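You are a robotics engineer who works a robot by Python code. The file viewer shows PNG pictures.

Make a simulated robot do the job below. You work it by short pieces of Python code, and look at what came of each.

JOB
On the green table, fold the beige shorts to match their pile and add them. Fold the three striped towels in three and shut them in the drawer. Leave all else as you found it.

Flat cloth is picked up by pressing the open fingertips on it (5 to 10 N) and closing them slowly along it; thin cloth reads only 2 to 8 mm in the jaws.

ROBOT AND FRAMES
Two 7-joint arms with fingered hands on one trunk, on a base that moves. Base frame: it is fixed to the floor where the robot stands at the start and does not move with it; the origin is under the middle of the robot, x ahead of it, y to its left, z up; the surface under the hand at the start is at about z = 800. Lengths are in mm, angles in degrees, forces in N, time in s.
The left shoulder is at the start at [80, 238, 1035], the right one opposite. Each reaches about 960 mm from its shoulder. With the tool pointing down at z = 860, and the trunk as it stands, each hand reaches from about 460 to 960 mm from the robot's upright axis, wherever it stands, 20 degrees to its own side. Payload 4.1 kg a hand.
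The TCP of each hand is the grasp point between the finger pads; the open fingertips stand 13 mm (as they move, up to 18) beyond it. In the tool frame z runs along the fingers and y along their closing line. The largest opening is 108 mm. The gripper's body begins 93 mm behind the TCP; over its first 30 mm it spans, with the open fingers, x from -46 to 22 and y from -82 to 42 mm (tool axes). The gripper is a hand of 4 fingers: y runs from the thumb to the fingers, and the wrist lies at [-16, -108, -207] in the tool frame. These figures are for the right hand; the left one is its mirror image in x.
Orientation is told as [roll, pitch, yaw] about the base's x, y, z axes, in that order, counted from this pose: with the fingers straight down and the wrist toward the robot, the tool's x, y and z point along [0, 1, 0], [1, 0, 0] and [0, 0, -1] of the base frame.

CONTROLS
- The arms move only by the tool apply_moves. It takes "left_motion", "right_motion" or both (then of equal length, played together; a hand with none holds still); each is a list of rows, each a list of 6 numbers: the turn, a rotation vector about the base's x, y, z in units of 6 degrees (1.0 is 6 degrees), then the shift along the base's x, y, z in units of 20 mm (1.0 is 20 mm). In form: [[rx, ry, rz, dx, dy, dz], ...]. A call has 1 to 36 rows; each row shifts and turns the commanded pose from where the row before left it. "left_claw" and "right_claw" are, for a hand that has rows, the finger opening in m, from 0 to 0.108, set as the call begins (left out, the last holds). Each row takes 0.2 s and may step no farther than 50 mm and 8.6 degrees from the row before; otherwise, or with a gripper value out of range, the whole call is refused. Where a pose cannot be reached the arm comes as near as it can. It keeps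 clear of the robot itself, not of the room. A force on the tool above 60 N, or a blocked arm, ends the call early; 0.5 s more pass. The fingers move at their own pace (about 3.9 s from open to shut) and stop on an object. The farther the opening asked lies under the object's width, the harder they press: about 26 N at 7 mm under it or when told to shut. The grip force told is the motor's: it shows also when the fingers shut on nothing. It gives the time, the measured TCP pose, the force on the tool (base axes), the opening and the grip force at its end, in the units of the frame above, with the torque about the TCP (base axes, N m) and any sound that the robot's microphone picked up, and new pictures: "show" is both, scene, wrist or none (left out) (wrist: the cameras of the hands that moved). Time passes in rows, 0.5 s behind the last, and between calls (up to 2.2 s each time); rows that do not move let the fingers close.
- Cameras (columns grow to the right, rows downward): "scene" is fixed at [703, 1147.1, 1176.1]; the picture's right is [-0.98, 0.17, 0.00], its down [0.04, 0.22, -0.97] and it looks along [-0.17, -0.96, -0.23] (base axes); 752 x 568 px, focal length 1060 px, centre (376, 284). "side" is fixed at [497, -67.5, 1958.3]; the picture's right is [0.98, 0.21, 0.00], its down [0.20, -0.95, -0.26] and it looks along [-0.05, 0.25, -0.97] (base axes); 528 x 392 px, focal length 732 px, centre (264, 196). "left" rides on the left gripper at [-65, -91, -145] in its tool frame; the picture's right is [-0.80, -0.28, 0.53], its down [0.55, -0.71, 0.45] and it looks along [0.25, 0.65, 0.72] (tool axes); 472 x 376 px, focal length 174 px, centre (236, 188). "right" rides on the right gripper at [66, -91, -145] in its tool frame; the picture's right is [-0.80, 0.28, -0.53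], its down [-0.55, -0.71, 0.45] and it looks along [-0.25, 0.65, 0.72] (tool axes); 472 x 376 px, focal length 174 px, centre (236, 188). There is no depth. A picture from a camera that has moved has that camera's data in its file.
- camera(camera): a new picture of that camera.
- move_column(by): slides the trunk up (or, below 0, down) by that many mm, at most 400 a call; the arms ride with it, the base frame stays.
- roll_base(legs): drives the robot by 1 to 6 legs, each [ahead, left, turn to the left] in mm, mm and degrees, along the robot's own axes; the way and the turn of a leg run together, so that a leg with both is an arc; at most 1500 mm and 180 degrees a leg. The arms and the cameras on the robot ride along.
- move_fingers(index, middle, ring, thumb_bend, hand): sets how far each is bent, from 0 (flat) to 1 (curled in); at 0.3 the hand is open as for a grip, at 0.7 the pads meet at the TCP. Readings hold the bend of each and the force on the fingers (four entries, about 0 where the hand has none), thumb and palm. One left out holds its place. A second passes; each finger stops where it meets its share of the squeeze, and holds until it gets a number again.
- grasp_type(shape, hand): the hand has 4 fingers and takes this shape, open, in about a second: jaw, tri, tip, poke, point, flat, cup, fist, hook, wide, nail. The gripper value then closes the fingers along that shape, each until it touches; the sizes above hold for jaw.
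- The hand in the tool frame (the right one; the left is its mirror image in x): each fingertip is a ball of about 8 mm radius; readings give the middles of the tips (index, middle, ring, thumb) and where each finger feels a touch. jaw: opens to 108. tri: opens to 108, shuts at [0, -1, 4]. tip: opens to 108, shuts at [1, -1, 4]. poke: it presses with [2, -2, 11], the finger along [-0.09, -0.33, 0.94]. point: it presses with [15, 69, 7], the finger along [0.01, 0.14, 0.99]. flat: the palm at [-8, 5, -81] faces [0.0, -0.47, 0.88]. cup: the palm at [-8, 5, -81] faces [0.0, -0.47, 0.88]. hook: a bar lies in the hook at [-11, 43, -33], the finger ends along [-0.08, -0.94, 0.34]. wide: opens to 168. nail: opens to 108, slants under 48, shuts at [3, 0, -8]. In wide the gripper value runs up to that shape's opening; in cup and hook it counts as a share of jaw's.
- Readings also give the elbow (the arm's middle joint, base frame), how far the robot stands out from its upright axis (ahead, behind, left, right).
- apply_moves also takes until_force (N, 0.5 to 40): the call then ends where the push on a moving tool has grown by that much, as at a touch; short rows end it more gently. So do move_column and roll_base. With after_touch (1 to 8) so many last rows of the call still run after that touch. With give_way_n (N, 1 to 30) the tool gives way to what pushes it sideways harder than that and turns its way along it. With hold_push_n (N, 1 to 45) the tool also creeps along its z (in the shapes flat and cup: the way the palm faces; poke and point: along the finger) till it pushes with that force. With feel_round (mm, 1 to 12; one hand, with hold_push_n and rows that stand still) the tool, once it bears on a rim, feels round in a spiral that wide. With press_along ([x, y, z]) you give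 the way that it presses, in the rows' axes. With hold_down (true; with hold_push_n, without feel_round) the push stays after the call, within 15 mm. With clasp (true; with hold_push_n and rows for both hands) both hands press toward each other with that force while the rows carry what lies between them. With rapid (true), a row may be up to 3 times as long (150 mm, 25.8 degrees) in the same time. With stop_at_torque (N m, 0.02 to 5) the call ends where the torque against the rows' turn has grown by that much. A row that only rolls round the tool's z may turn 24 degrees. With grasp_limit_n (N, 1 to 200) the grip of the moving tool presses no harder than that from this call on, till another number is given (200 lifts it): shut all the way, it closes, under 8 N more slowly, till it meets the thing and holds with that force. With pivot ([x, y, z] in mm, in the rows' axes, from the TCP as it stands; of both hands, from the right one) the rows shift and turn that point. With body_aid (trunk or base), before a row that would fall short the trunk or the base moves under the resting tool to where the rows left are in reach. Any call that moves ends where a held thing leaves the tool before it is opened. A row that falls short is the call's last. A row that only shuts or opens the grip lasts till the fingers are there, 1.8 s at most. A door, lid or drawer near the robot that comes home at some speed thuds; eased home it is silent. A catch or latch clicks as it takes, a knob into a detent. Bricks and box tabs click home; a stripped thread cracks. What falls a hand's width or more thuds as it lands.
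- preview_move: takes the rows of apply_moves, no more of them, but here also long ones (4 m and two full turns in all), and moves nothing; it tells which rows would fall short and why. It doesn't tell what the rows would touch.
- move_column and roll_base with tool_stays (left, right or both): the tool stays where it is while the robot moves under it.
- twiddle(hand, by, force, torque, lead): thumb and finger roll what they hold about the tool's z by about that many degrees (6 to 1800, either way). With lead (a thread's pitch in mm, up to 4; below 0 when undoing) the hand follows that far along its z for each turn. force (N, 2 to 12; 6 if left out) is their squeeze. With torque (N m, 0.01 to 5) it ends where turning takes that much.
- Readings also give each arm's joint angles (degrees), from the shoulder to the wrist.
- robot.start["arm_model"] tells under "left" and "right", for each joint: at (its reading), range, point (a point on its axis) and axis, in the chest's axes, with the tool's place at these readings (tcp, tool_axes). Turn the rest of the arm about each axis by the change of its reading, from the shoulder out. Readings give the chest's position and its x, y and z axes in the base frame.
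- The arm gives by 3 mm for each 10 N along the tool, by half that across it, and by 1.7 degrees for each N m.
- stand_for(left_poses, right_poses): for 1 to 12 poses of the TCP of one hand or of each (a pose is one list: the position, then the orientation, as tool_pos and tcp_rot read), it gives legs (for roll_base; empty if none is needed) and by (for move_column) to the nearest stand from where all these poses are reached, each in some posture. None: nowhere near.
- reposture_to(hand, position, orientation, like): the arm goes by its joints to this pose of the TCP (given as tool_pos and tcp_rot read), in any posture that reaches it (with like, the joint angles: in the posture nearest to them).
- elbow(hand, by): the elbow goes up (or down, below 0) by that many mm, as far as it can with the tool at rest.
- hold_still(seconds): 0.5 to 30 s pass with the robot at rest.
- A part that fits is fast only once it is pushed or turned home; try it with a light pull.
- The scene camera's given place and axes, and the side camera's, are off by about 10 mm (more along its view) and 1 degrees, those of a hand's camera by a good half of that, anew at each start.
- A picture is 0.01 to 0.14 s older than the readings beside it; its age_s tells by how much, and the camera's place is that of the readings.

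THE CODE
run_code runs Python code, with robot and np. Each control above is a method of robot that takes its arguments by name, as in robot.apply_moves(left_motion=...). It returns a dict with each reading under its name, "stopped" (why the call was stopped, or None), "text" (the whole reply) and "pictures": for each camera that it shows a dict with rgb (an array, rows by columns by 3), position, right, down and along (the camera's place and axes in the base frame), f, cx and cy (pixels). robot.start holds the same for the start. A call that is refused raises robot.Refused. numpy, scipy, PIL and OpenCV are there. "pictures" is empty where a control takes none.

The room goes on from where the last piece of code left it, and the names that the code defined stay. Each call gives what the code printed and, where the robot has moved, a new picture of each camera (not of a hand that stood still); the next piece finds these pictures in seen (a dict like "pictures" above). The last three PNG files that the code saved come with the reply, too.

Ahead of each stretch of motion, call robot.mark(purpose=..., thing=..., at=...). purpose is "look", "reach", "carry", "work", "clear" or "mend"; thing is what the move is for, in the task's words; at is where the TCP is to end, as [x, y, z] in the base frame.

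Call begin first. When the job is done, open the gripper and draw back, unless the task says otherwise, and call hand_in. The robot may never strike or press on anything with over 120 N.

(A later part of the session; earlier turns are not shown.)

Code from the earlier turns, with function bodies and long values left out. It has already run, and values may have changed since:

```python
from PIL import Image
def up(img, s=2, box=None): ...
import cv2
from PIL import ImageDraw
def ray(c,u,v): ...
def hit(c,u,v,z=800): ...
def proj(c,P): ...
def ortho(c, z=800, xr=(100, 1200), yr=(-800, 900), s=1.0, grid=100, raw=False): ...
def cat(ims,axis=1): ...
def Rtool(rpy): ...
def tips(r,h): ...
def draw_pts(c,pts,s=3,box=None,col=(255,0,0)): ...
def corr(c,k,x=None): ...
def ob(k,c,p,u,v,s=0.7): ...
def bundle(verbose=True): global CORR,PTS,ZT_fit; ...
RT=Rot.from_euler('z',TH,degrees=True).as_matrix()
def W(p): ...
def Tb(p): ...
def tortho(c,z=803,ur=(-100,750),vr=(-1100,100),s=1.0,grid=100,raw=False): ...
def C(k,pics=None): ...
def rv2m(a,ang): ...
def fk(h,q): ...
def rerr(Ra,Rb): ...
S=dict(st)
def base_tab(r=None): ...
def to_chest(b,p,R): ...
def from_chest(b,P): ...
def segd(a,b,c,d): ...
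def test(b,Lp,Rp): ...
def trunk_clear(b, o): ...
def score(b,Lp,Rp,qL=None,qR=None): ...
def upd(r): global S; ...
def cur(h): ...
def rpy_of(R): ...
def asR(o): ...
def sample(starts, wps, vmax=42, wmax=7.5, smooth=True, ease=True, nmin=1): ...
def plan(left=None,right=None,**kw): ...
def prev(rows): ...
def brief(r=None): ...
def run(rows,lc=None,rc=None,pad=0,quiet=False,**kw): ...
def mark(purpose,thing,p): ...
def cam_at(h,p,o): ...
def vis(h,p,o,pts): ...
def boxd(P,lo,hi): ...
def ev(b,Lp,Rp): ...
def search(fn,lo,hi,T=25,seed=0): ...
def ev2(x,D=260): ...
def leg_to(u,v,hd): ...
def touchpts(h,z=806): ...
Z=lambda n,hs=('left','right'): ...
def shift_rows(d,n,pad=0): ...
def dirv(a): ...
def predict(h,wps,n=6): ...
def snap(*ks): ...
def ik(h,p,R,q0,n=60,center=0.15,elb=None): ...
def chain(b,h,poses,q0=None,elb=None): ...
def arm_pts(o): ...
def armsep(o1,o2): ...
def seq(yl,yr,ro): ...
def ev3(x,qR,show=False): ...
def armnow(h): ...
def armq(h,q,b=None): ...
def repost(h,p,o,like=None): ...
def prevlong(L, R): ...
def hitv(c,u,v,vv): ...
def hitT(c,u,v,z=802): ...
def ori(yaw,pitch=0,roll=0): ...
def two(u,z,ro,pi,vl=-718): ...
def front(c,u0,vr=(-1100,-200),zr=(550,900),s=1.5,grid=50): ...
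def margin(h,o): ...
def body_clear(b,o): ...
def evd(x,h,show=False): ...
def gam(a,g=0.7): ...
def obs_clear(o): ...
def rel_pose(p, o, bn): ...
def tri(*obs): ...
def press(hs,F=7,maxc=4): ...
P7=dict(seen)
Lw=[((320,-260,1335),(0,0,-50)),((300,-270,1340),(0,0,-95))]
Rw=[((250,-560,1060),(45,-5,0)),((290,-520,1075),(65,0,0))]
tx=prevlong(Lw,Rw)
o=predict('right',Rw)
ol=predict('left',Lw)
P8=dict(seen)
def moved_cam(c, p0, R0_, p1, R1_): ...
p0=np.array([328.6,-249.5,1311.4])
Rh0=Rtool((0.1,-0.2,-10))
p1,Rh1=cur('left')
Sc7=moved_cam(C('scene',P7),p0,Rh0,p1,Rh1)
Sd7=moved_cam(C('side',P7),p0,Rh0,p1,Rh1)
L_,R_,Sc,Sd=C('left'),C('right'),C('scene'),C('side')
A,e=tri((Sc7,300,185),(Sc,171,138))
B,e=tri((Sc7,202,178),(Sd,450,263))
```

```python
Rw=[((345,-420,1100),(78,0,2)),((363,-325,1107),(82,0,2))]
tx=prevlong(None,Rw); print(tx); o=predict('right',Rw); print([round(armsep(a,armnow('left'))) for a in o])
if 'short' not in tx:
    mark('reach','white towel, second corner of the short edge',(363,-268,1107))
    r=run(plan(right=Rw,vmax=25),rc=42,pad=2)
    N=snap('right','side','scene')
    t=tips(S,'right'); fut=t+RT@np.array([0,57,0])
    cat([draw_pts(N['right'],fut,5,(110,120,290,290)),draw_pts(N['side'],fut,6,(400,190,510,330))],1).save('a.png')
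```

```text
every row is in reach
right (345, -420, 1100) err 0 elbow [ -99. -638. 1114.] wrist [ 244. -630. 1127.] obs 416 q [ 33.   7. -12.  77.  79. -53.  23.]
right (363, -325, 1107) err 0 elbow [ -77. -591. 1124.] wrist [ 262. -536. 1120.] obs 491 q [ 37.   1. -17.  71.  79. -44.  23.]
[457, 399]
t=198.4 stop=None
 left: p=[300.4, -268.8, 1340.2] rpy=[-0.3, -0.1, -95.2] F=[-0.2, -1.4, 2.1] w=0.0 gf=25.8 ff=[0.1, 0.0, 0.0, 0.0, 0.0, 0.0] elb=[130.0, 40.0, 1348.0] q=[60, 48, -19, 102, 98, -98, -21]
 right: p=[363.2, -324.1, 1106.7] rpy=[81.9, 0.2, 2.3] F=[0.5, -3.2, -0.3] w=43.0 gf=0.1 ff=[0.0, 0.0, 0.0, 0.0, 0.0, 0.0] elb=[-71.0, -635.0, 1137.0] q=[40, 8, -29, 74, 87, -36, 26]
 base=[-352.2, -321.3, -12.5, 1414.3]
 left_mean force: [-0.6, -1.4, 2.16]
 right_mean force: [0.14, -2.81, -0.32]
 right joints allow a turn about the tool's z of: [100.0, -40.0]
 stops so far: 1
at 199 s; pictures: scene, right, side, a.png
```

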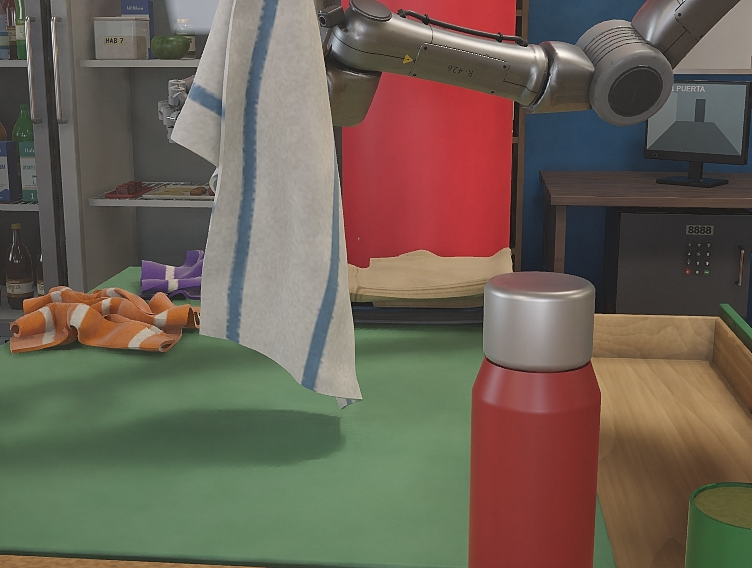

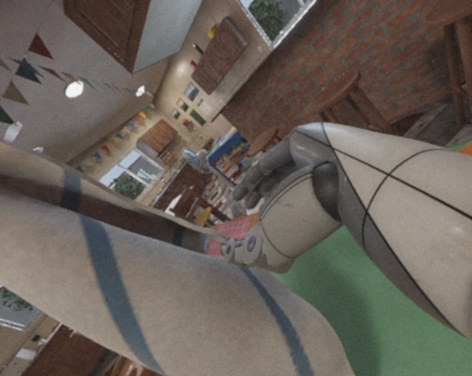

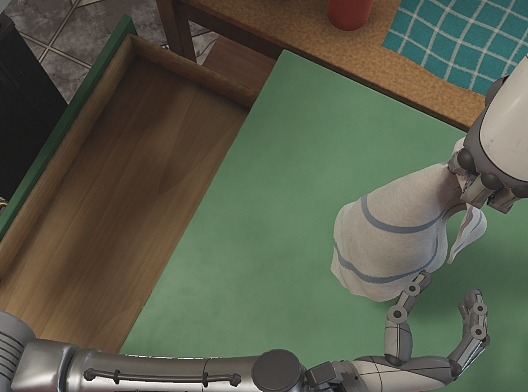

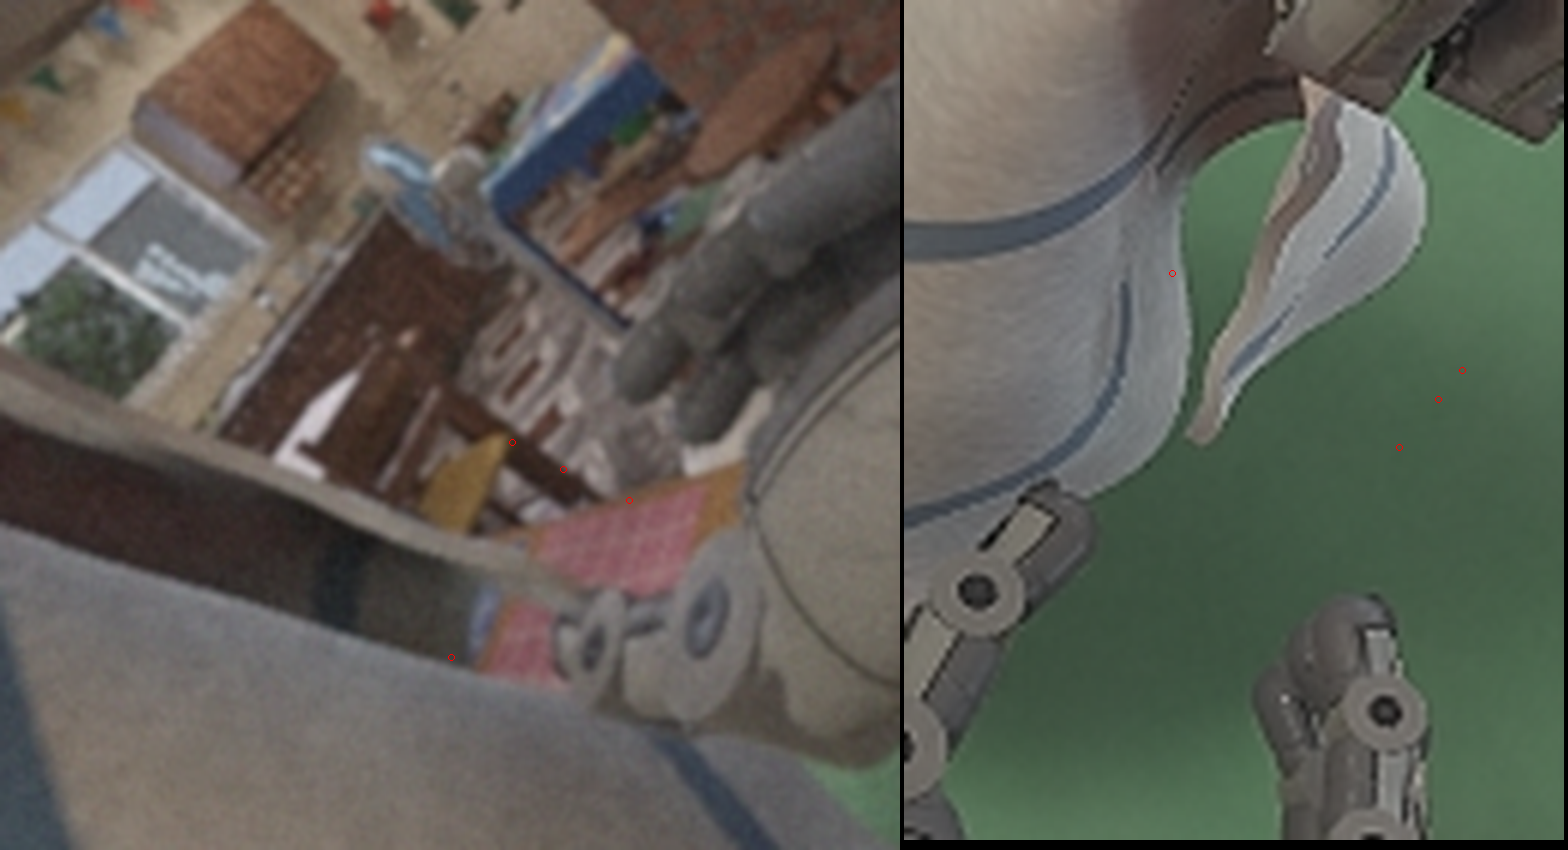

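```python
B,e=tri((C('right'),228,238.5),(C('side'),450,263),(Sc7,202,178)); print(B,e, tri((C('right'),228,238.5),(C('side'),450,263)))
print(Tb(tips(S,'right')).round())
tg=np.array([364,B[1]+19,B[2]+20]); print(tg)
if np.linalg.norm(tg-[363,-268,1107])<15:
    r=run(plan(right=[(tg,None)],vmax=12),quiet=True)
    r=run(Z(10,('right',)),rc=0)
    N=snap('right','side')
    cat([up(N['right']['rgb'],4,(110,130,300,310)),up(N['side']['rgb'],6,(400,190,510,310))],1).save('a.png')
```

```text
[ 356.1 -282.2 1083.7] [3.4, 5.1, 4.7] (array([ 354.3, -289.4, 1091. ]), [0.2, 0.2])
[[ 390. -318. 1113.]
 [ 392. -320. 1097.]
 [ 392. -327. 1078.]
 [ 334. -322. 1105.]]
[ 364.  -263.2 1103.7]
t=205.5 stop=None
 left: p=[300.4, -268.8, 1340.2] rpy=[-0.3, -0.1, -95.2] F=[-0.2, -1.7, 2.1] w=0.0 gf=26.1 ff=[0.0, 0.0, 0.1, 0.0, 0.1, 0.0] elb=[130.0, 40.0, 1348.0] q=[60, 48, -19, 102, 98, -98, -21]
 right: p=[364.0, -263.5, 1104.5] rpy=[81.9, 0.2, 2.3] F=[0.8, -2.1, -0.7] w=0.0 gf=25.9 ff=[0.1, 0.1, 0.0, 0.0, 0.0, 0.0] elb=[-62.0, -596.0, 1139.0] q=[41, 2, -32, 71, 82, -32, 29]
 base=[-352.2, -321.3, -12.5, 1414.3]
 left_mean force: [-0.62, -1.36, 2.14]
 right_mean force: [0.19, -2.22, -0.46]
 right joints allow a turn about the tool's z of: [100.0, 0.0]
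 stops so far: 1
at 206 s; pictures: scene, right, side, a.png
```

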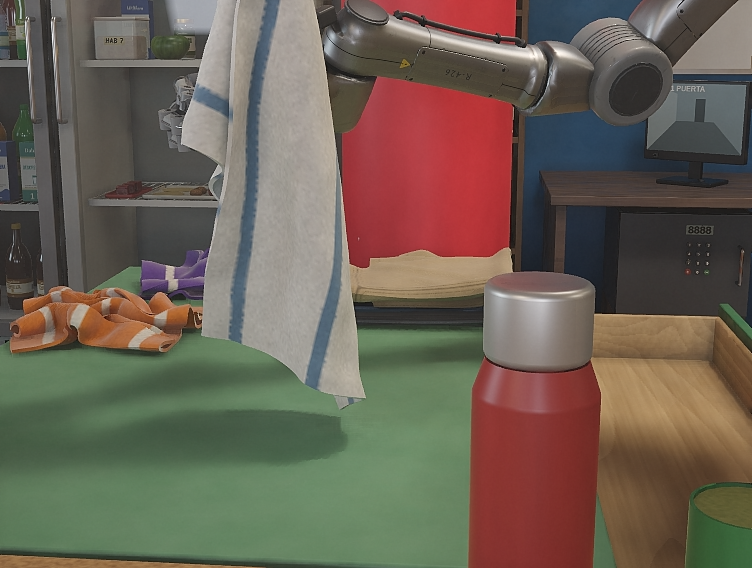

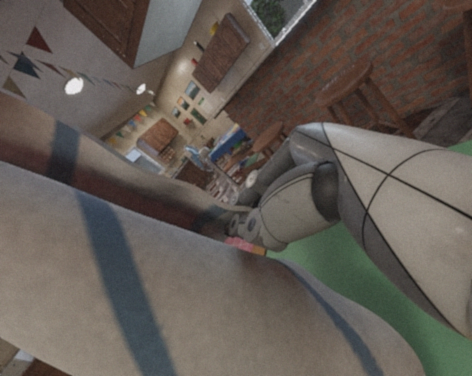

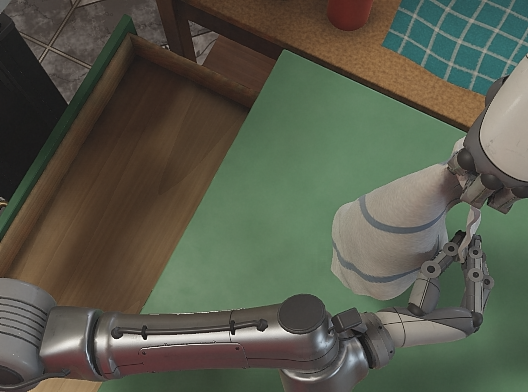

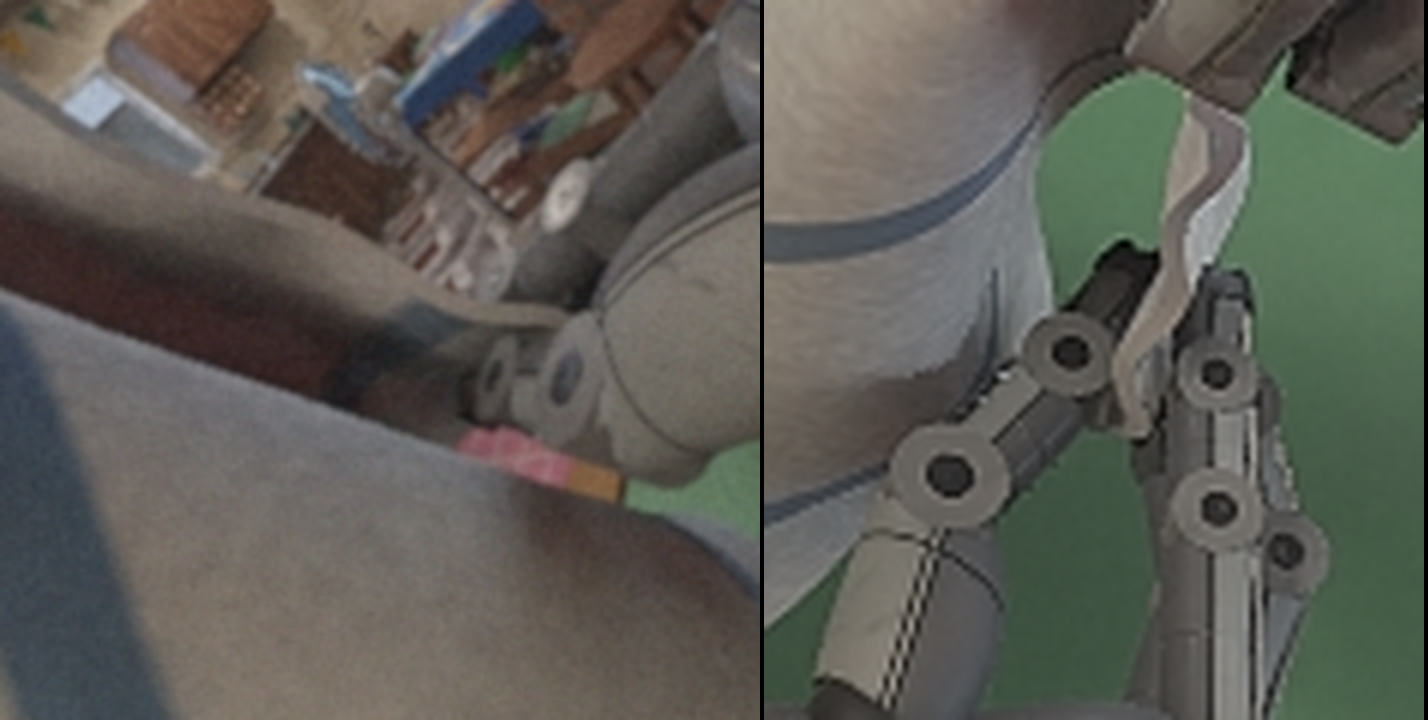

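```python
def arcw(n,pl0,pl1,a0,a1,du0,du1,Rr,o0,o1):
    Lw=[];Rw=[]
    for t in np.linspace(0,1,n+1)[1:]:
        pl=np.array(pl0)+(np.array(pl1)-np.array(pl0))*t; a=np.radians(a0+(a1-a0)*t); du=du0+(du1-du0)*t; rr=np.sqrt(Rr**2-du**2)
        Lw.append(pl); Rw.append((pl+[du,-rr*np.sin(a),-rr*np.cos(a)],tuple(np.array(o0)+(np.array(o1)-np.array(o0))*t)))
    return Lw,Rw
Lp,Rw=arcw(4,(300,-269,1340),(250,-225,1325),0,90,64,0,238,(82,0,2),(8,0,0))
Lw=[(p,(0,0,y)) for p,y in zip(Lp,(-92,-86,-80,-75))]
tx=prevlong(Lw,Rw); print(tx); o=predict('right',Rw); ol=predict('left',Lw); print([round(armsep(a,c)) for a,c in zip(o,ol)])
if 'short' not in tx and min(obs_clear(a) for a in o+ol)>90:
    mark('work','spread the white towel by its short edge',(250,-463,1325))
    r=run(plan(Lw,Rw,vmax=20,wmax=5),pad=5)
```

```text
every row is in reach
right [ 335.5        -347.20711157 1120.88498138] err 0 elbow [ -78. -679. 1144.] wrist [ 232. -542. 1199.] obs 427 q [ 39.  15. -38.  89.  58. -41.  53.]
right [ 307.         -413.76330532 1165.73669468] err 0 elbow [ -73. -741. 1183.] wrist [ 202. -573. 1301.] obs 369 q [ 43.  26. -39. 103.  49. -58.  63.]
right [ 278.5        -455.38588968 1237.8773891 ] err 0 elbow [ -42. -783. 1262.] wrist [ 171. -563. 1416.] obs 318 q [ 54.  34. -43. 114.  49. -77.  69.]
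right [ 250. -463. 1325.] err 0 elbow [  -1. -785. 1385.] wrist [ 142. -508. 1528.] obs 297 q [ 73.  40. -51. 119.  56. -92.  75.]
left [ 287.5  -258.   1336.25] err 0 elbow [ 116.   79. 1373.] wrist [ 307. -150. 1543.] obs 329 q [ 61.  56. -26. 106. 102. -89. -19.]
left [ 275.  -247.  1332.5] err 0 elbow [  98.  111. 1390.] wrist [ 284. -138. 1539.] obs 345 q [ 60.  62. -29. 112. 102. -82. -13.]
left [ 262.5  -236.   1328.75] err 0 elbow [  81.  135. 1403.] wrist [ 260. -127. 1536.] obs 358 q [ 59.  67. -31. 117. 101. -77.  -6.]
left [ 250. -225. 1325.] err 0 elbow [  63.  156. 1414.] wrist [ 238. -116. 1532.] obs 369 q [ 57.  71. -32. 122.  99. -73.  -0.]
[369, 364, 346, 318]
t=211.1 stop=None
 left: p=[250.4, -225.6, 1324.7] rpy=[-0.1, 0.0, -75.2] F=[0.3, -3.2, 3.8] w=0.0 gf=26.3 ff=[0.0, 0.1, 0.1, 0.1, 0.1, 0.0] elb=[82.0, 112.0, 1326.0] q=[49, 57, -14, 122, 92, -92, 2]
 right: p=[249.6, -462.9, 1325.6] rpy=[8.3, -0.1, 0.3] F=[-0.2, 1.8, -0.9] w=0.0 gf=26.2 ff=[0.0, 0.1, 0.0, 0.0, 0.0, 0.0] elb=[1.0, -773.0, 1355.0] q=[70, 36, -44, 120, 54, -98, 72]
 base=[-352.2, -321.3, -12.5, 1413.5]
 left_mean force: [-0.2, -3.32, 3.65]
 right_mean force: [0.4, 1.69, -0.83]
 left joints allow a turn about the tool's z of: [180.0, -160.0]
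 right joints allow a turn about the tool's z of: [140.0, -220.0]
 stops so far: 1
at 211 s; pictures: scene, right, left, side
```

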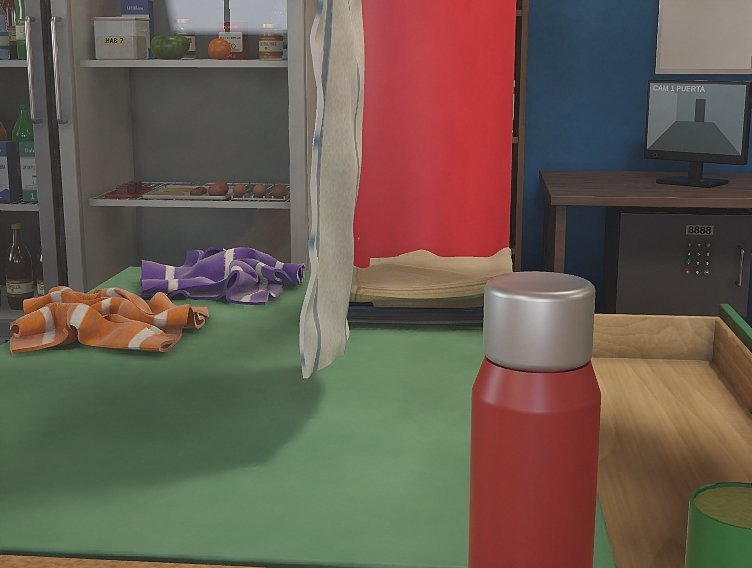

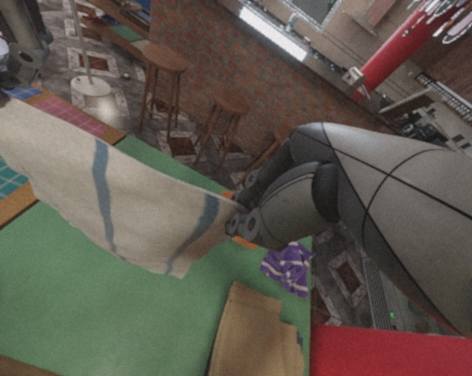

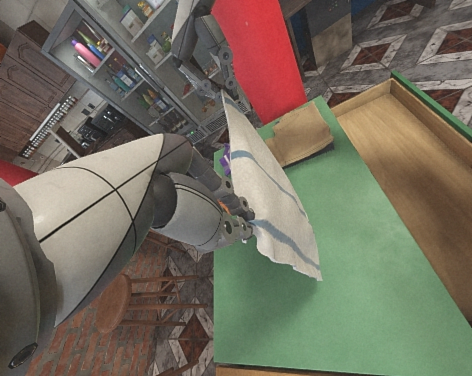

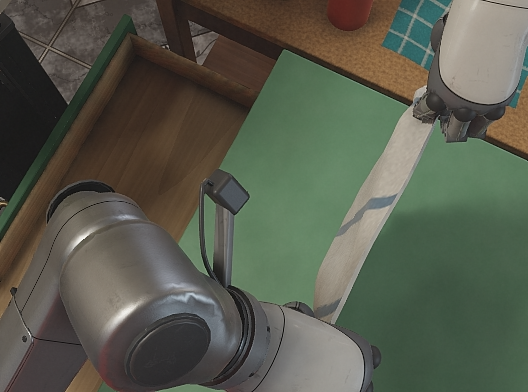

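```python
P9=dict(seen)
L_,R_,Sc,Sd=C('left'),C('right'),C('scene'),C('side')
cat([front(R_,250,vr=(-560,-120),zr=(800,1360),s=1.3),front(L_,250,vr=(-560,-120),zr=(800,1360),s=1.3),up(seen['scene']['rgb'],2,(280,30,380,395))]).save('a.png')
cat([tortho(R_,z=845,ur=(20,380),vr=(-1040,-620),s=1.5,grid=50),tortho(C('right',P7),z=845,ur=(20,380),vr=(-1040,-620),s=1.5,grid=50)]).save('b.png')
print('LB',tri((Sc,307,377),(L_,321,280)))
print('RB',tri((R_,182,278),(Sc,344,349)))
```

```text
LB (array([ 255.5, -198.7,  876.5]), [1.8, 1.8])
RB (array([ 261.5, -491. ,  819.8]), [4.3, 4.3])
at 211 s; pictures: a.png, b.png
```

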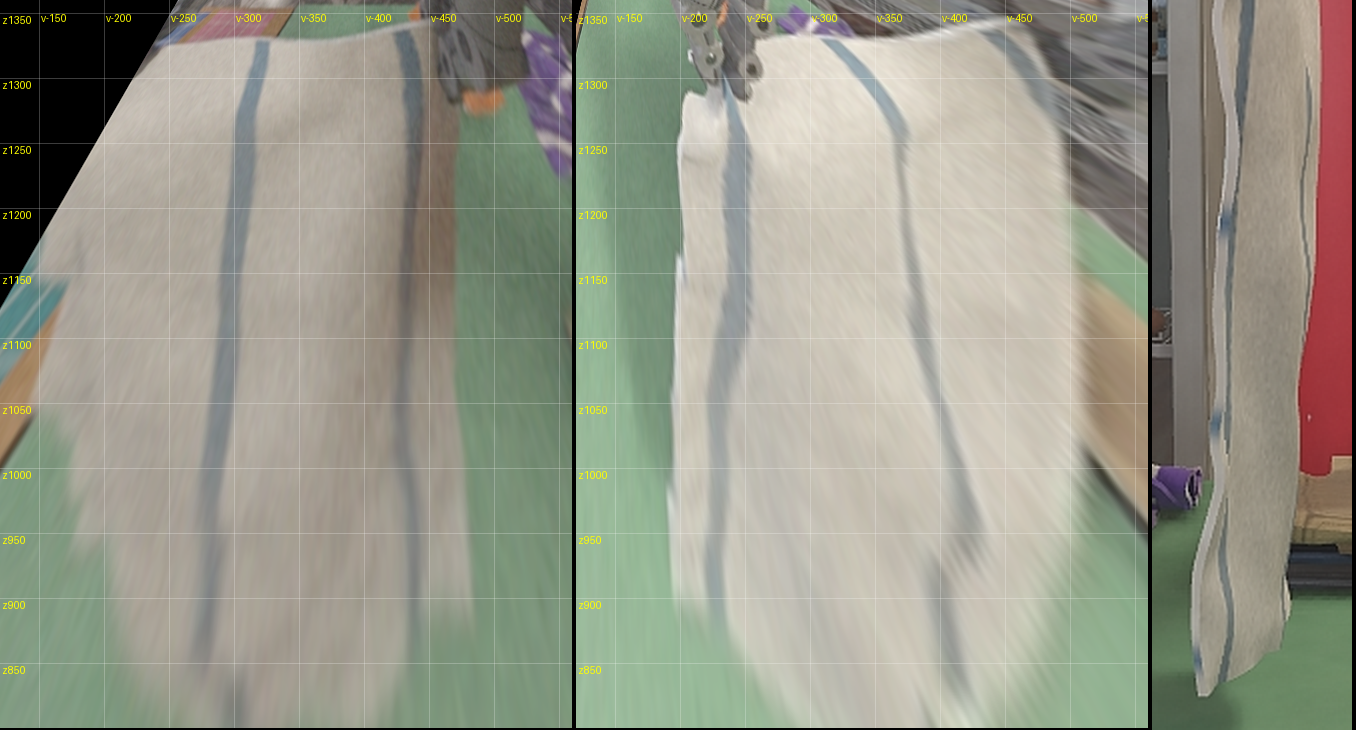

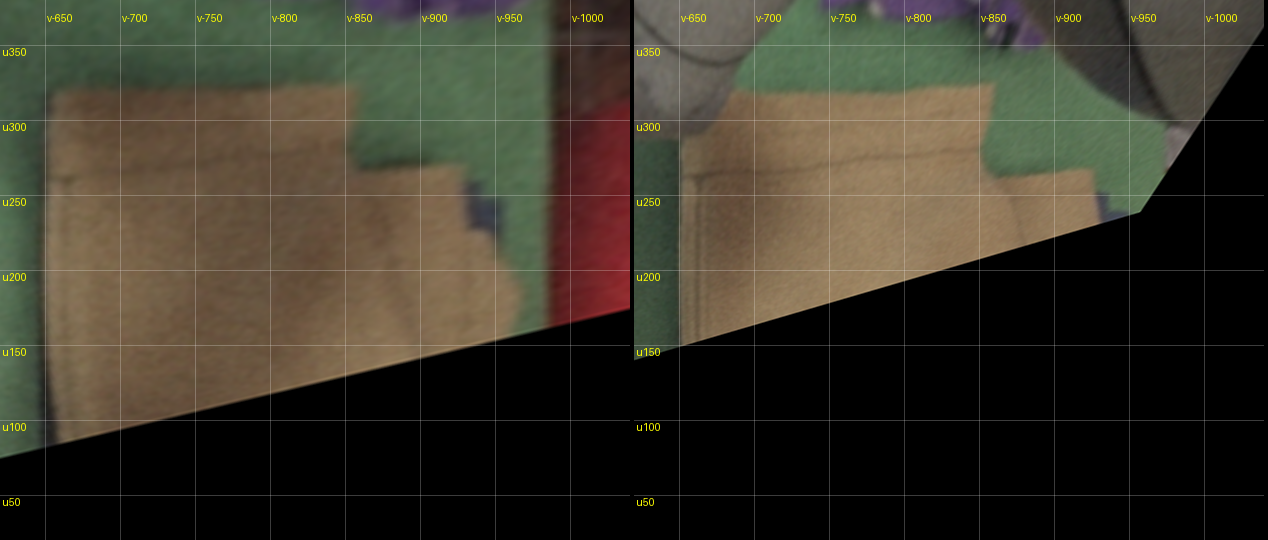

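```python
l8=C('left',P8); print('crate',[hitT(l8,u,v,0).round().tolist() for u,v in[(425,100),(471,112),(470,95)]])
up(P8['left']['rgb'],4,(330,0,472,180)).save('a.png')
FL=686
def zpath(x0,a,Lh,fl=FL):
    return [(x0-4,fl+Lh+12),(x0+2,fl+Lh-3),(x0+32,fl+Lh-19),(x0+a+20,fl+Lh-a-9),(x0-20,fl+Lh-2*a-18),(x0+a-32,fl+50)]
zp=zpath(-243,147,449); print(zp)
def evz(x,vl,vr,yl,yr,rol,ror,show=False):
    pts=[zp[0],zp[3],zp[4],zp[5]]
    L=chain(x[:4],'left',[((u,vl,z),(rol,0,yl)) for u,z in pts],None,(0,np.cos(np.radians(x[4])),np.sin(np.radians(x[4]))))
    R=chain(x[:4],'right',[((u,vr,z),(ror,0,yr)) for u,z in pts],None,(0,-np.cos(np.radians(x[5])),np.sin(np.radians(x[5]))))
    e=max(o[1] for o in L+R); mg=min([margin('left',o) for o in L]+[margin('right',o) for o in R]); el=min(o[0][3] for o in L+R)
    sep=min(armsep(a,c) for a,c in zip(L,R)); oc=min(obs_clear(o) for o in L+R); bc=min(body_clear(x[:4],o) for o in L+R)
    if show:
        for a,c in zip(L,R): print(a[0].round(),a[2][3].round(),c[0].round(),c[2][3].round())
    return min(mg/10,(el-15)/20,(sep-120)/35,(oc-65)/25,(bc-70)/30,2.2)-e/5+x[0]/1000+x[3]/1000-abs(x[2]+12)/100+x[1]/1000,(round(e),round(mg),round(el),round(sep),round(oc),round(bc))
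rz=search(lambda x:evz(x,-652,-890,-70,0,0,0),(-800,-850,-35,1150,-50,-50),(-550,-450,5,1420,10,10),T=30); evz(rz[0][1],-652,-890,-70,0,0,0,True)
```

```text
crate [[-1060.0, -1034.0, 0.0], [-1073.0, -752.0, 0.0], [-1192.0, -857.0, 0.0]]
[(-247, 1147), (-241, 1132), (-211, 1116), (-76, 979), (-263, 823), (-128, 736)]
2.21 [-797. -450.  -13. 1266.  -39.   -7.] (0, 23, 59, 293, 282, 295)
2.21 [-795. -450.  -13. 1259.  -34.   -5.] (0, 22, 61, 295, 282, 304)
2.21 [-796. -450.  -14. 1275.  -39.   -4.] (0, 23, 60, 293, 282, 293)
2.21 [-797. -455.  -13. 1276.  -39.   -7.] (0, 22, 59, 293, 282, 294)
[ 71.  29. -48. 114.  64. -83.  32.] [-281. -239. 1198.] [ 60.  78. -49. 121.  69. -69.  47.] [ -653. -1066.  1292.]
[ 63.  20. -47.  75.  61. -66.  -2.] [-305. -277. 1129.] [ 64.  52. -67.  82.  59. -52.  38.] [-517. -985. 1208.]
[ 39.  19. -59.  99.  33. -63.  17.] [-399. -225.  992.] [ 36.  63. -67. 106.  28. -43.  59.] [ -667. -1042.  1132.]
[ 49.  11. -58.  59.  53. -43.  -9.] [-370. -297. 1028.] [ 47.  41. -74.  67.  40. -30.  46.] [-545. -949. 1084.]
at 211 s; pictures: a.png
```

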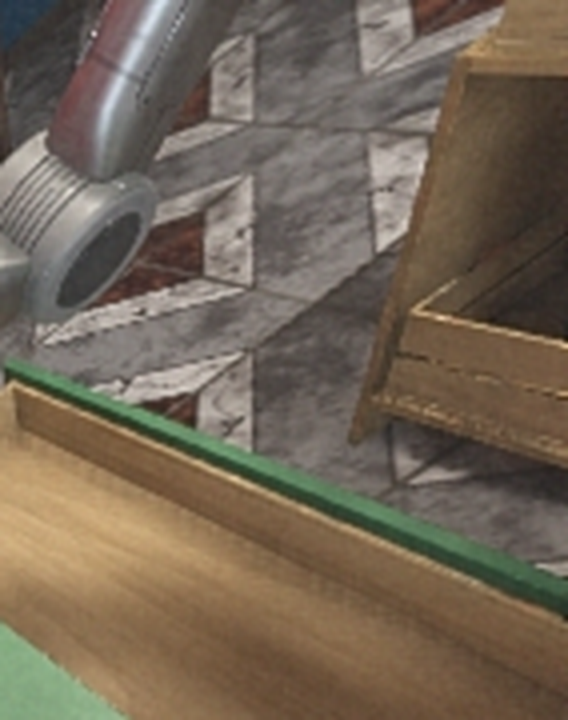

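```python
c0=hitT(l8,418.7,110.5,0); print('foot',c0.round())
def hitu(c,u,v,uu):
    d=RT.T@ray(c,u,v); p=Tb(c['position']); return p+d*(uu-p[0])/d[0]
print([hitu(l8,u,v,c0[0]).round().tolist() for u,v in[(446,14),(472,14),(424,101),(472,116),(434,78),(472,86),(456,0)]])
UB=c0[0]
_oc=obs_clear
def obs_clear(o): return min(_oc(o),(arm_pts(o)[:,0]-UB).min())
rz=search(lambda x:evz(x,-652,-890,-70,0,0,0),(UB+350,-850,-35,1150,-50,-50),(-520,-450,5,1420,10,10),T=30); evz(rz[0][1],-652,-890,-70,0,0,0,True)
```

```text
foot [-963. -991.    0.]
[[-963.0, -994.0, 654.0], [-963.0, -886.0, 653.0], [-963.0, -974.0, 100.0], [-963.0, -689.0, 98.0], [-963.0, -957.0, 294.0], [-963.0, -759.0, 295.0], [-963.0, -969.0, 712.0]]
0.5 [-610. -450.  -20. 1158.  -15.   -7.] (0, 5, 113, 303, 241, 189)
0.5 [-613. -450.  -20. 1155.  -17.   -5.] (0, 5, 113, 303, 238, 190)
0.5 [-613. -450.  -19. 1159.  -16.   -7.] (0, 5, 113, 303, 240, 191)
0.5 [-613. -450.  -19. 1159.  -20.   -7.] (0, 5, 112, 303, 236, 190)
[102.  46. -62. 139.  81. -73.  72.] [ -87. -255. 1319.] [ 53.  91. -19. 139.  92. -79.  47.] [ -625. -1080.  1229.]
[ 71.  44. -62. 123.  60. -70.  43.] [ -69. -209. 1119.] [ 62.  69. -58. 120.  61. -65.  49.] [ -486. -1065.  1150.]
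[ 48.  27. -79. 135.  22. -84.  58.] [-141. -251.  937.] [ 20.  80. -51. 139.  28. -53.  59.] [ -662. -1075.  1088.]
[ 44.  33. -73. 114.  28. -61.  41.] [-147. -204.  934.] [ 38.  62. -67. 113.  28. -48.  56.] [ -535. -1050.  1021.]
at 211 s; pictures: none, as the robot has not moved
```

```python
def evz(x,vl,vr,yl,yr,pi=22,show=False):
    pts=[zp[0],zp[3],zp[4],zp[5]]
    L=chain(x[:4],'left',[((u,vl,z),ori(yl,pi)) for u,z in pts],None,(0,np.cos(np.radians(x[4])),np.sin(np.radians(x[4]))))
    R=chain(x[:4],'right',[((u,vr,z),ori(yr,pi)) for u,z in pts],None,(0,-np.cos(np.radians(x[5])),np.sin(np.radians(x[5]))))
    e=max(o[1] for o in L+R); mg=min([margin('left',o) for o in L]+[margin('right',o) for o in R]); el=min(o[0][3] for o in L+R)
    sep=min(armsep(a,c) for a,c in zip(L,R)); oc=min(obs_clear(o) for o in L+R); bc=min(body_clear(x[:4],o) for o in L+R)
    if show:
        for a,c in zip(L,R): print(a[0].round(),a[2][3].round(),c[0].round(),c[2][3].round())
    return min(mg/10,(el-15)/20,(sep-120)/35,(oc-65)/25,(bc-70)/30,2.2)-e/5+x[3]/1000-abs(x[2]+12)/100+x[1]/1000,(round(e),round(mg),round(el),round(sep),round(oc),round(bc))
rz=search(lambda x:evz(x,-652,-890,-70,0),(-610,-850,-35,1150,-40,-40),(-560,-350,5,1420,20,20),T=40); evz(rz[0][1],-652,-890,-70,0,show=True)
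```

```text
3.04 [-610. -350.  -14. 1212.  -23.   17.] (0, 22, 78, 290, 252, 280)
3.04 [-610. -350.  -14. 1212.  -24.   16.] (0, 22, 78, 290, 252, 280)
3.03 [-609. -350.  -15. 1210.  -24.   17.] (0, 22, 79, 290, 252, 280)
3.03 [-605. -350.  -14. 1212.  -23.    5.] (0, 22, 79, 290, 252, 276)
[ 88.  22. -56. 115.  83. -73.  62.] [ -90. -233. 1241.] [ 74. 102. -58. 122. 105. -80.  26.] [-606. -965. 1338.]
[ 71.  19. -58.  89.  78. -68.  28.] [-103. -217. 1121.] [ 77.  74. -81.  98.  89. -64.  26.] [-434. -951. 1272.]
[ 49.  11. -71. 107.  45. -67.  46.] [-186. -207.  968.] [ 44.  89. -78. 122.  62. -46.  41.] [-573. -984. 1227.]
[ 51.  10. -67.  78.  60. -54.  20.] [-179. -222.  981.] [ 53.  66. -85.  93.  68. -44.  33.] [-443. -949. 1144.]
at 211 s; pictures: none, as the robot has not moved
```

```python
print(evz(np.array([-600,-460,-13,1235,-20,5.]),-652,-890,-70,0))
mark('carry','white towel to the drawer',(-228,-890,1150))
r=upd(robot.roll_base(legs=[leg_to(-600,-460,-13)])); brief(r)
Lw=[((-120,-470,1325),ori(-73,10)),((-228,-652,1325),ori(-70,20))]
Rw=[((-120,-708,1325),ori(0,10,3)),((-228,-890,1325),ori(0,20))]
tx=prevlong(Lw,Rw); print(tx); o=predict('right',Rw); ol=predict('left',Lw)
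if 'short' not in tx and min(obs_clear(a) for a in o+ol)>90:
    r=run(plan(Lw,Rw,vmax=20,wmax=5),pad=2,quiet=True)
    r=upd(robot.move_column(by=-170)); 
    r=upd(robot.hold_still(seconds=1)); brief(r)
```

```text
(np.float64(1.3552436370563896), (0, 6, 94, 303, 252, 243))
t=214.2 stop=None
 left: p=[2.6, -370.3, 1324.7] rpy=[0.1, 0.1, -75.3] F=[1.2, -0.6, 1.7] w=0.0 gf=25.9 ff=[0.1, 0.1, 0.1, 0.0, 0.0, 0.0] elb=[-162.0, -31.0, 1326.0] q=[49, 57, -14, 122, 91, -92, 2]
 right: p=[-0.3, -608.1, 1325.7] rpy=[8.4, -0.2, -0.3] F=[0.8, 1.9, -1.5] w=0.0 gf=25.6 ff=[0.0, 0.0, 0.0, 0.0, 0.1, 0.0] elb=[-252.0, -914.0, 1355.0] q=[70, 36, -44, 119, 54, -98, 72]
 base=[-603.1, -459.4, -13.1, 1413.5]
 stops so far: 1
every row is in reach
right (-120, -708, 1325) err 0 elbow [ -344. -1019.  1428.] wrist [-191. -735. 1547.] obs 394 q [ 71.  59. -45. 135.  77. -95.  74.]
right (-228, -890, 1325) err 0 elbow [ -548. -1084.  1502.] wrist [-259. -906. 1557.] obs 371 q [ 61.  94. -40. 136.  98. -84.  48.]
left (-120, -470, 1325) err 0 elbow [-132.  -67. 1357.] wrist [-100. -362. 1532.] obs 390 q [ 59.  54. -28. 135.  93. -85.  31.]
left (-228, -652, 1325) err 0 elbow [ -80. -246. 1387.] wrist [-178. -545. 1527.] obs 491 q [ 76.  32. -49. 131.  82. -80.  60.]
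t=224.0 stop=None
 left: p=[-227.9, -651.8, 1154.7] rpy=[-18.9, 6.8, -71.1] F=[0.4, -1.8, 2.2] w=0.0 gf=26.2 ff=[0.0, 0.0, 0.0, 0.1, 0.0, 0.0] elb=[-89.0, -275.0, 1162.0] q=[70, 25, -40, 132, 79, -92, 60]
 right: p=[-227.3, -889.1, 1154.2] rpy=[0.0, 20.2, 0.0] F=[-0.1, 1.3, -0.4] w=0.0 gf=26.0 ff=[0.0, 0.0, 0.1, 0.0, 0.0, 0.2] elb=[-533.0, -1090.0, 1290.0] q=[49, 88, -23, 136, 97, -92, 49]
 base=[-603.1, -459.3, -13.1, 1242.8]
 left_mean force: [-0.39, -1.91, 2.12]
 right_mean force: [0.05, 1.26, -0.57]
 stops so far: 1
at 224 s; pictures: scene, right, left, side
```

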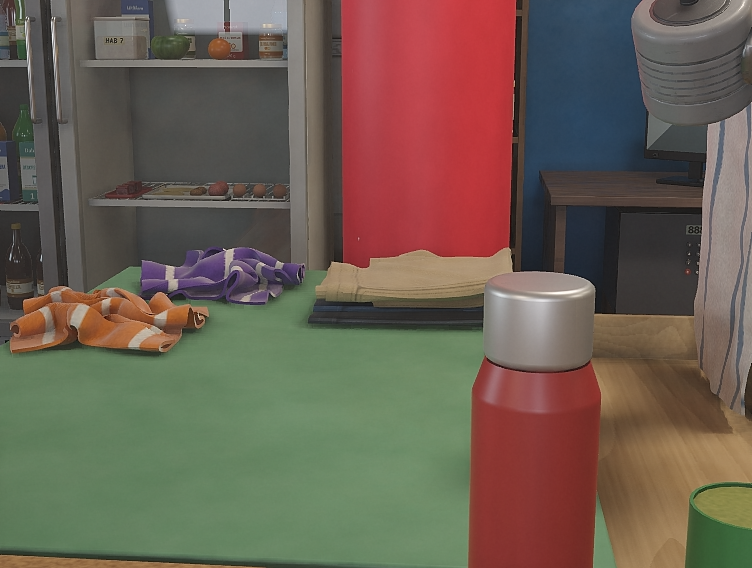

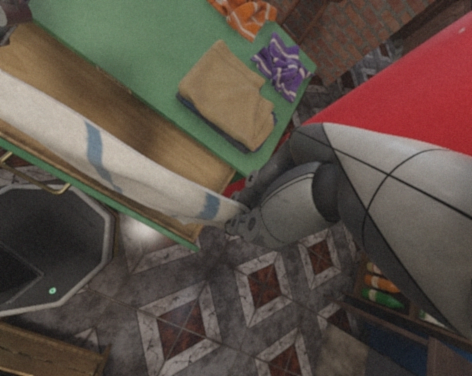

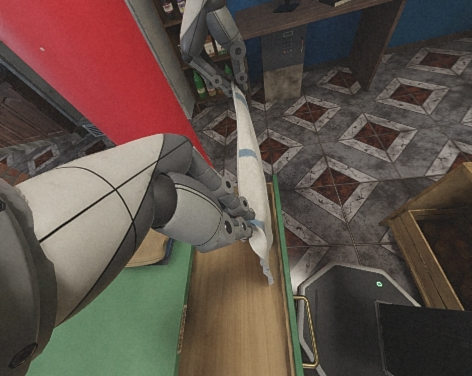

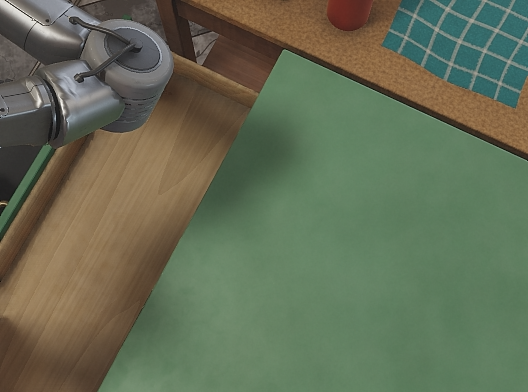

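```python
L_,R_,Sc=C('left'),C('right'),C('scene')
LB,e=tri((Sc,746,417),(L_,271,285)); print('LB',LB,e, 'RB',hitv(Sc,698,365,-915).round())
def zw(u,z,pi=20,vl=-652,vr=-889.5,yl=-70,yr=0): return ((u,vl,z),ori(yl,pi)),((u,vr,z),ori(yr,pi))
Lh=1154.5-LB[2]; print('Lh',Lh)
x0=-236; a=147; Lh=449
P1_=[(-224,FL+Lh-2),(-198,FL+Lh-20),(x0+a+20,FL+Lh-a-9)]
P2_=[(x0-20,FL+Lh-2*a-18)]; P3_=[(x0+a-32,FL+50)]
ws=[zw(*p) for p in P1_+P2_+P3_]
tx=prevlong([w[0] for w in ws],[w[1] for w in ws]); print(tx)
ol=predict('left',[w[0] for w in ws])
if 'short' not in tx and abs(LB[0]+240)<25:
    ws=[zw(*p) for p in P1_]
    mark('work','fold the white towel in three',(x0+a-32,-890,FL+50))
    r=run(plan([w[0] for w in ws],[w[1] for w in ws],vmax=16))
```

```text
LB [-237.7 -612.3  709.7] [2.1, 2.1] RB [-241. -915.  687.]
Lh 444.79999999999995
every row is in reach
left (-224, -652, 1133) err 0 elbow [ -85. -249. 1184.] wrist [-174. -545. 1335.] obs 383 q [ 72.  30. -48. 131.  79. -82.  58.]
left (-198, -652, 1115) err 0 elbow [ -84. -229. 1195.] wrist [-148. -545. 1317.] obs 371 q [ 73.  33. -52. 128.  79. -76.  54.]
left (-69, -652, 979) err 0 elbow [ -99. -213. 1139.] wrist [ -19. -545. 1181.] obs 343 q [ 65.  33. -60. 105.  77. -65.  28.]
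left (-256, -652, 823) err 0 elbow [-176. -205. 1002.] wrist [-206. -545. 1025.] obs 284 q [ 44.  26. -77. 120.  41. -62.  48.]
left (-121, -652, 736) err 0 elbow [-158. -224. 1022.] wrist [ -71. -545.  938.] obs 311 q [ 49.  25. -77.  92.  59. -45.  24.]
t=227.9 stop=None
 left: p=[-69.6, -652.0, 978.5] rpy=[-18.8, 6.8, -71.1] F=[-1.3, -0.9, 1.9] w=0.0 gf=25.7 ff=[0.0, 0.1, 0.0, 0.0, 0.0, 0.0] elb=[-120.0, -229.0, 1080.0] q=[56, 27, -49, 107, 70, -77, 26]
 right: p=[-69.1, -889.1, 978.6] rpy=[0.2, 19.8, 0.1] F=[-0.2, 1.0, 0.7] w=0.0 gf=25.7 ff=[0.1, 0.1, 0.0, 0.1, 0.0, 0.0] elb=[-413.0, -1046.0, 1156.0] q=[48, 61, -44, 112, 66, -86, 41]
 base=[-603.1, -459.3, -13.1, 1242.8]
 left joints allow a turn about the tool's z of: [110.0, -180.0]
 right joints allow a turn about the tool's z of: [170.0, -130.0]
 stops so far: 1
at 228 s; pictures: scene, right, left, side
```

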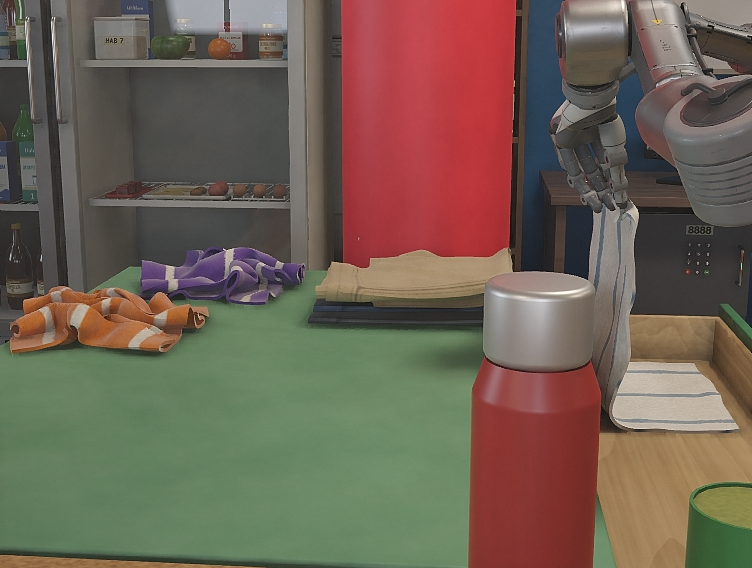

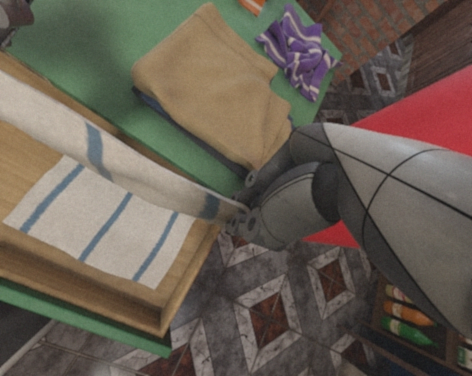

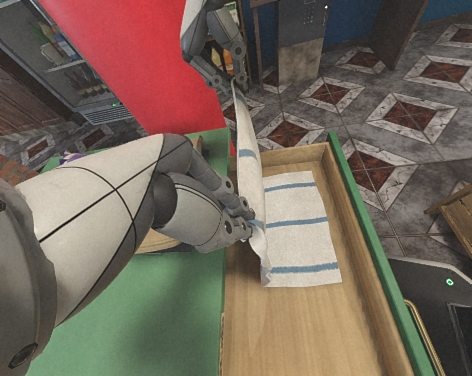

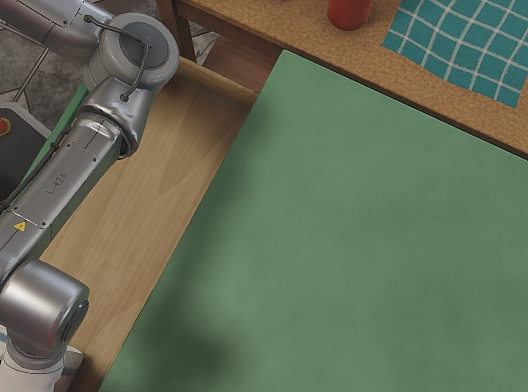

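```python
def side_view(c,vv,ur=(-300,20),zr=(660,1000),s=2,grid=50):
    zs=zr[1]-(np.arange(int((zr[1]-zr[0])*s))+.5)/s; us=ur[1]-(np.arange(int((ur[1]-ur[0])*s))+.5)/s
    Zz,U=np.meshgrid(zs,us,indexing='ij'); q=proj(c,W(np.stack([U,np.full_like(U,vv),Zz],-1)))
    mu=q[...,0].astype(np.float32)-0.5; mv=q[...,1].astype(np.float32)-0.5; mu[q[...,2]<=1]=-10
    im=Image.fromarray(cv2.remap(np.ascontiguousarray(c['rgb']),mu,mv,cv2.INTER_CUBIC)); d=ImageDraw.Draw(im,'RGBA')
    for z in np.arange(np.ceil(zr[0]/grid)*grid,zr[1]+1,grid): r_=(zr[1]-z)*s; d.line([(0,r_),(im.width,r_)],fill=(255,255,255,60)); d.text((2,r_+1),f'z{int(z)}',fill=(255,255,0))
    for y in np.arange(np.ceil(ur[0]/grid)*grid,ur[1]+1,grid): cc=(ur[1]-y)*s; d.line([(cc,0),(cc,im.height)],fill=(255,255,255,60)); d.text((cc+2,12),f'u{int(y)}',fill=(255,255,0))
    return im
cat([tortho(C('left'),z=690,ur=(-290,0),vr=(-960,-580),s=1.4,grid=50),tortho(C('right'),z=690,ur=(-290,0),vr=(-960,-580),s=1.4,grid=50),side_view(C('scene'),-618,ur=(-270,-30),zr=(670,1000),s=1.5)]).save('a.png')
```

```text
at 228 s; pictures: a.png
```

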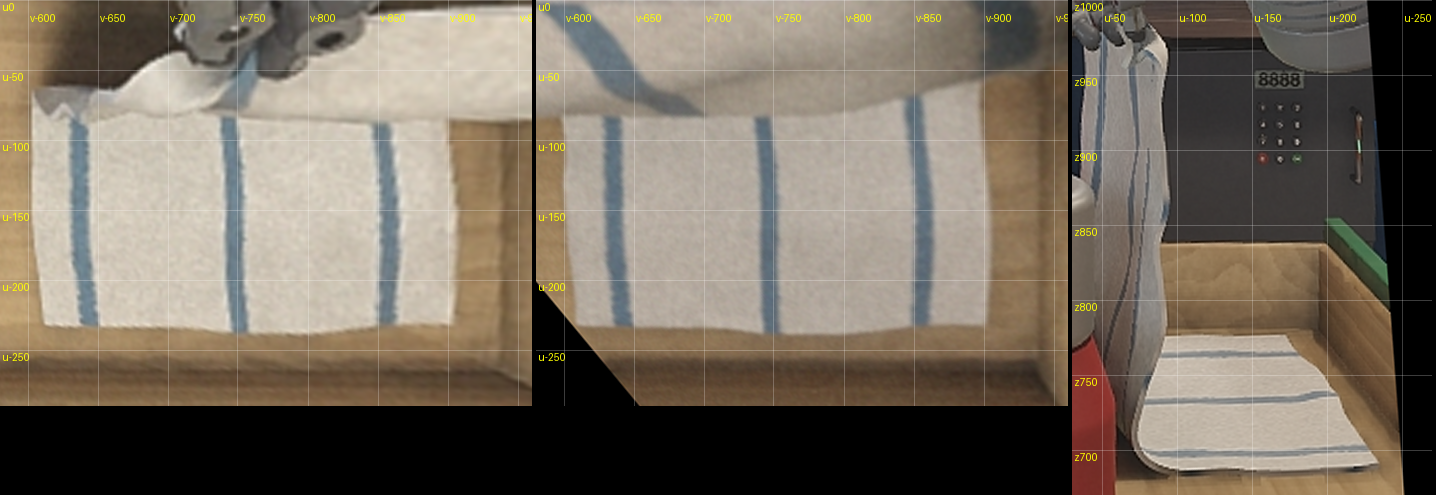

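```python
x0=-234
ws=[zw(x0-19,FL+Lh-2*a-15)]
r=run(plan([w[0] for w in ws],[w[1] for w in ws],vmax=16))
N=snap('scene','left','right')
cat([tortho(N['left'],z=700,ur=(-290,0),vr=(-960,-580),s=1.4,grid=50),tortho(N['right'],z=700,ur=(-290,0),vr=(-960,-580),s=1.4,grid=50),side_view(N['scene'],-606,ur=(-270,-30),zr=(670,880),s=2)]).save('a.png')
```

```text
t=232.9 stop=None
 left: p=[-253.6, -651.2, 826.2] rpy=[-18.9, 6.4, -71.1] F=[-0.1, -3.7, 3.5] w=0.0 gf=26.1 ff=[0.0, 0.1, 0.1, 0.0, 0.0, 0.0] elb=[-227.0, -209.0, 951.0] q=[34, 21, -67, 121, 39, -72, 38]
 right: p=[-253.2, -889.2, 826.9] rpy=[-0.3, 20.1, -0.1] F=[0.4, 0.6, 0.2] w=0.0 gf=25.5 ff=[0.1, 0.0, 0.0, 0.1, 0.0, 0.0] elb=[-579.0, -1071.0, 1116.0] q=[16, 72, -46, 132, 44, -69, 49]
 base=[-603.1, -459.3, -13.1, 1243.7]
 left joints allow a turn about the tool's z of: [210.0, -60.0]
 right joints allow a turn about the tool's z of: [110.0, -230.0]
 stops so far: 1
at 233 s; pictures: scene, right, left, side, a.png
```

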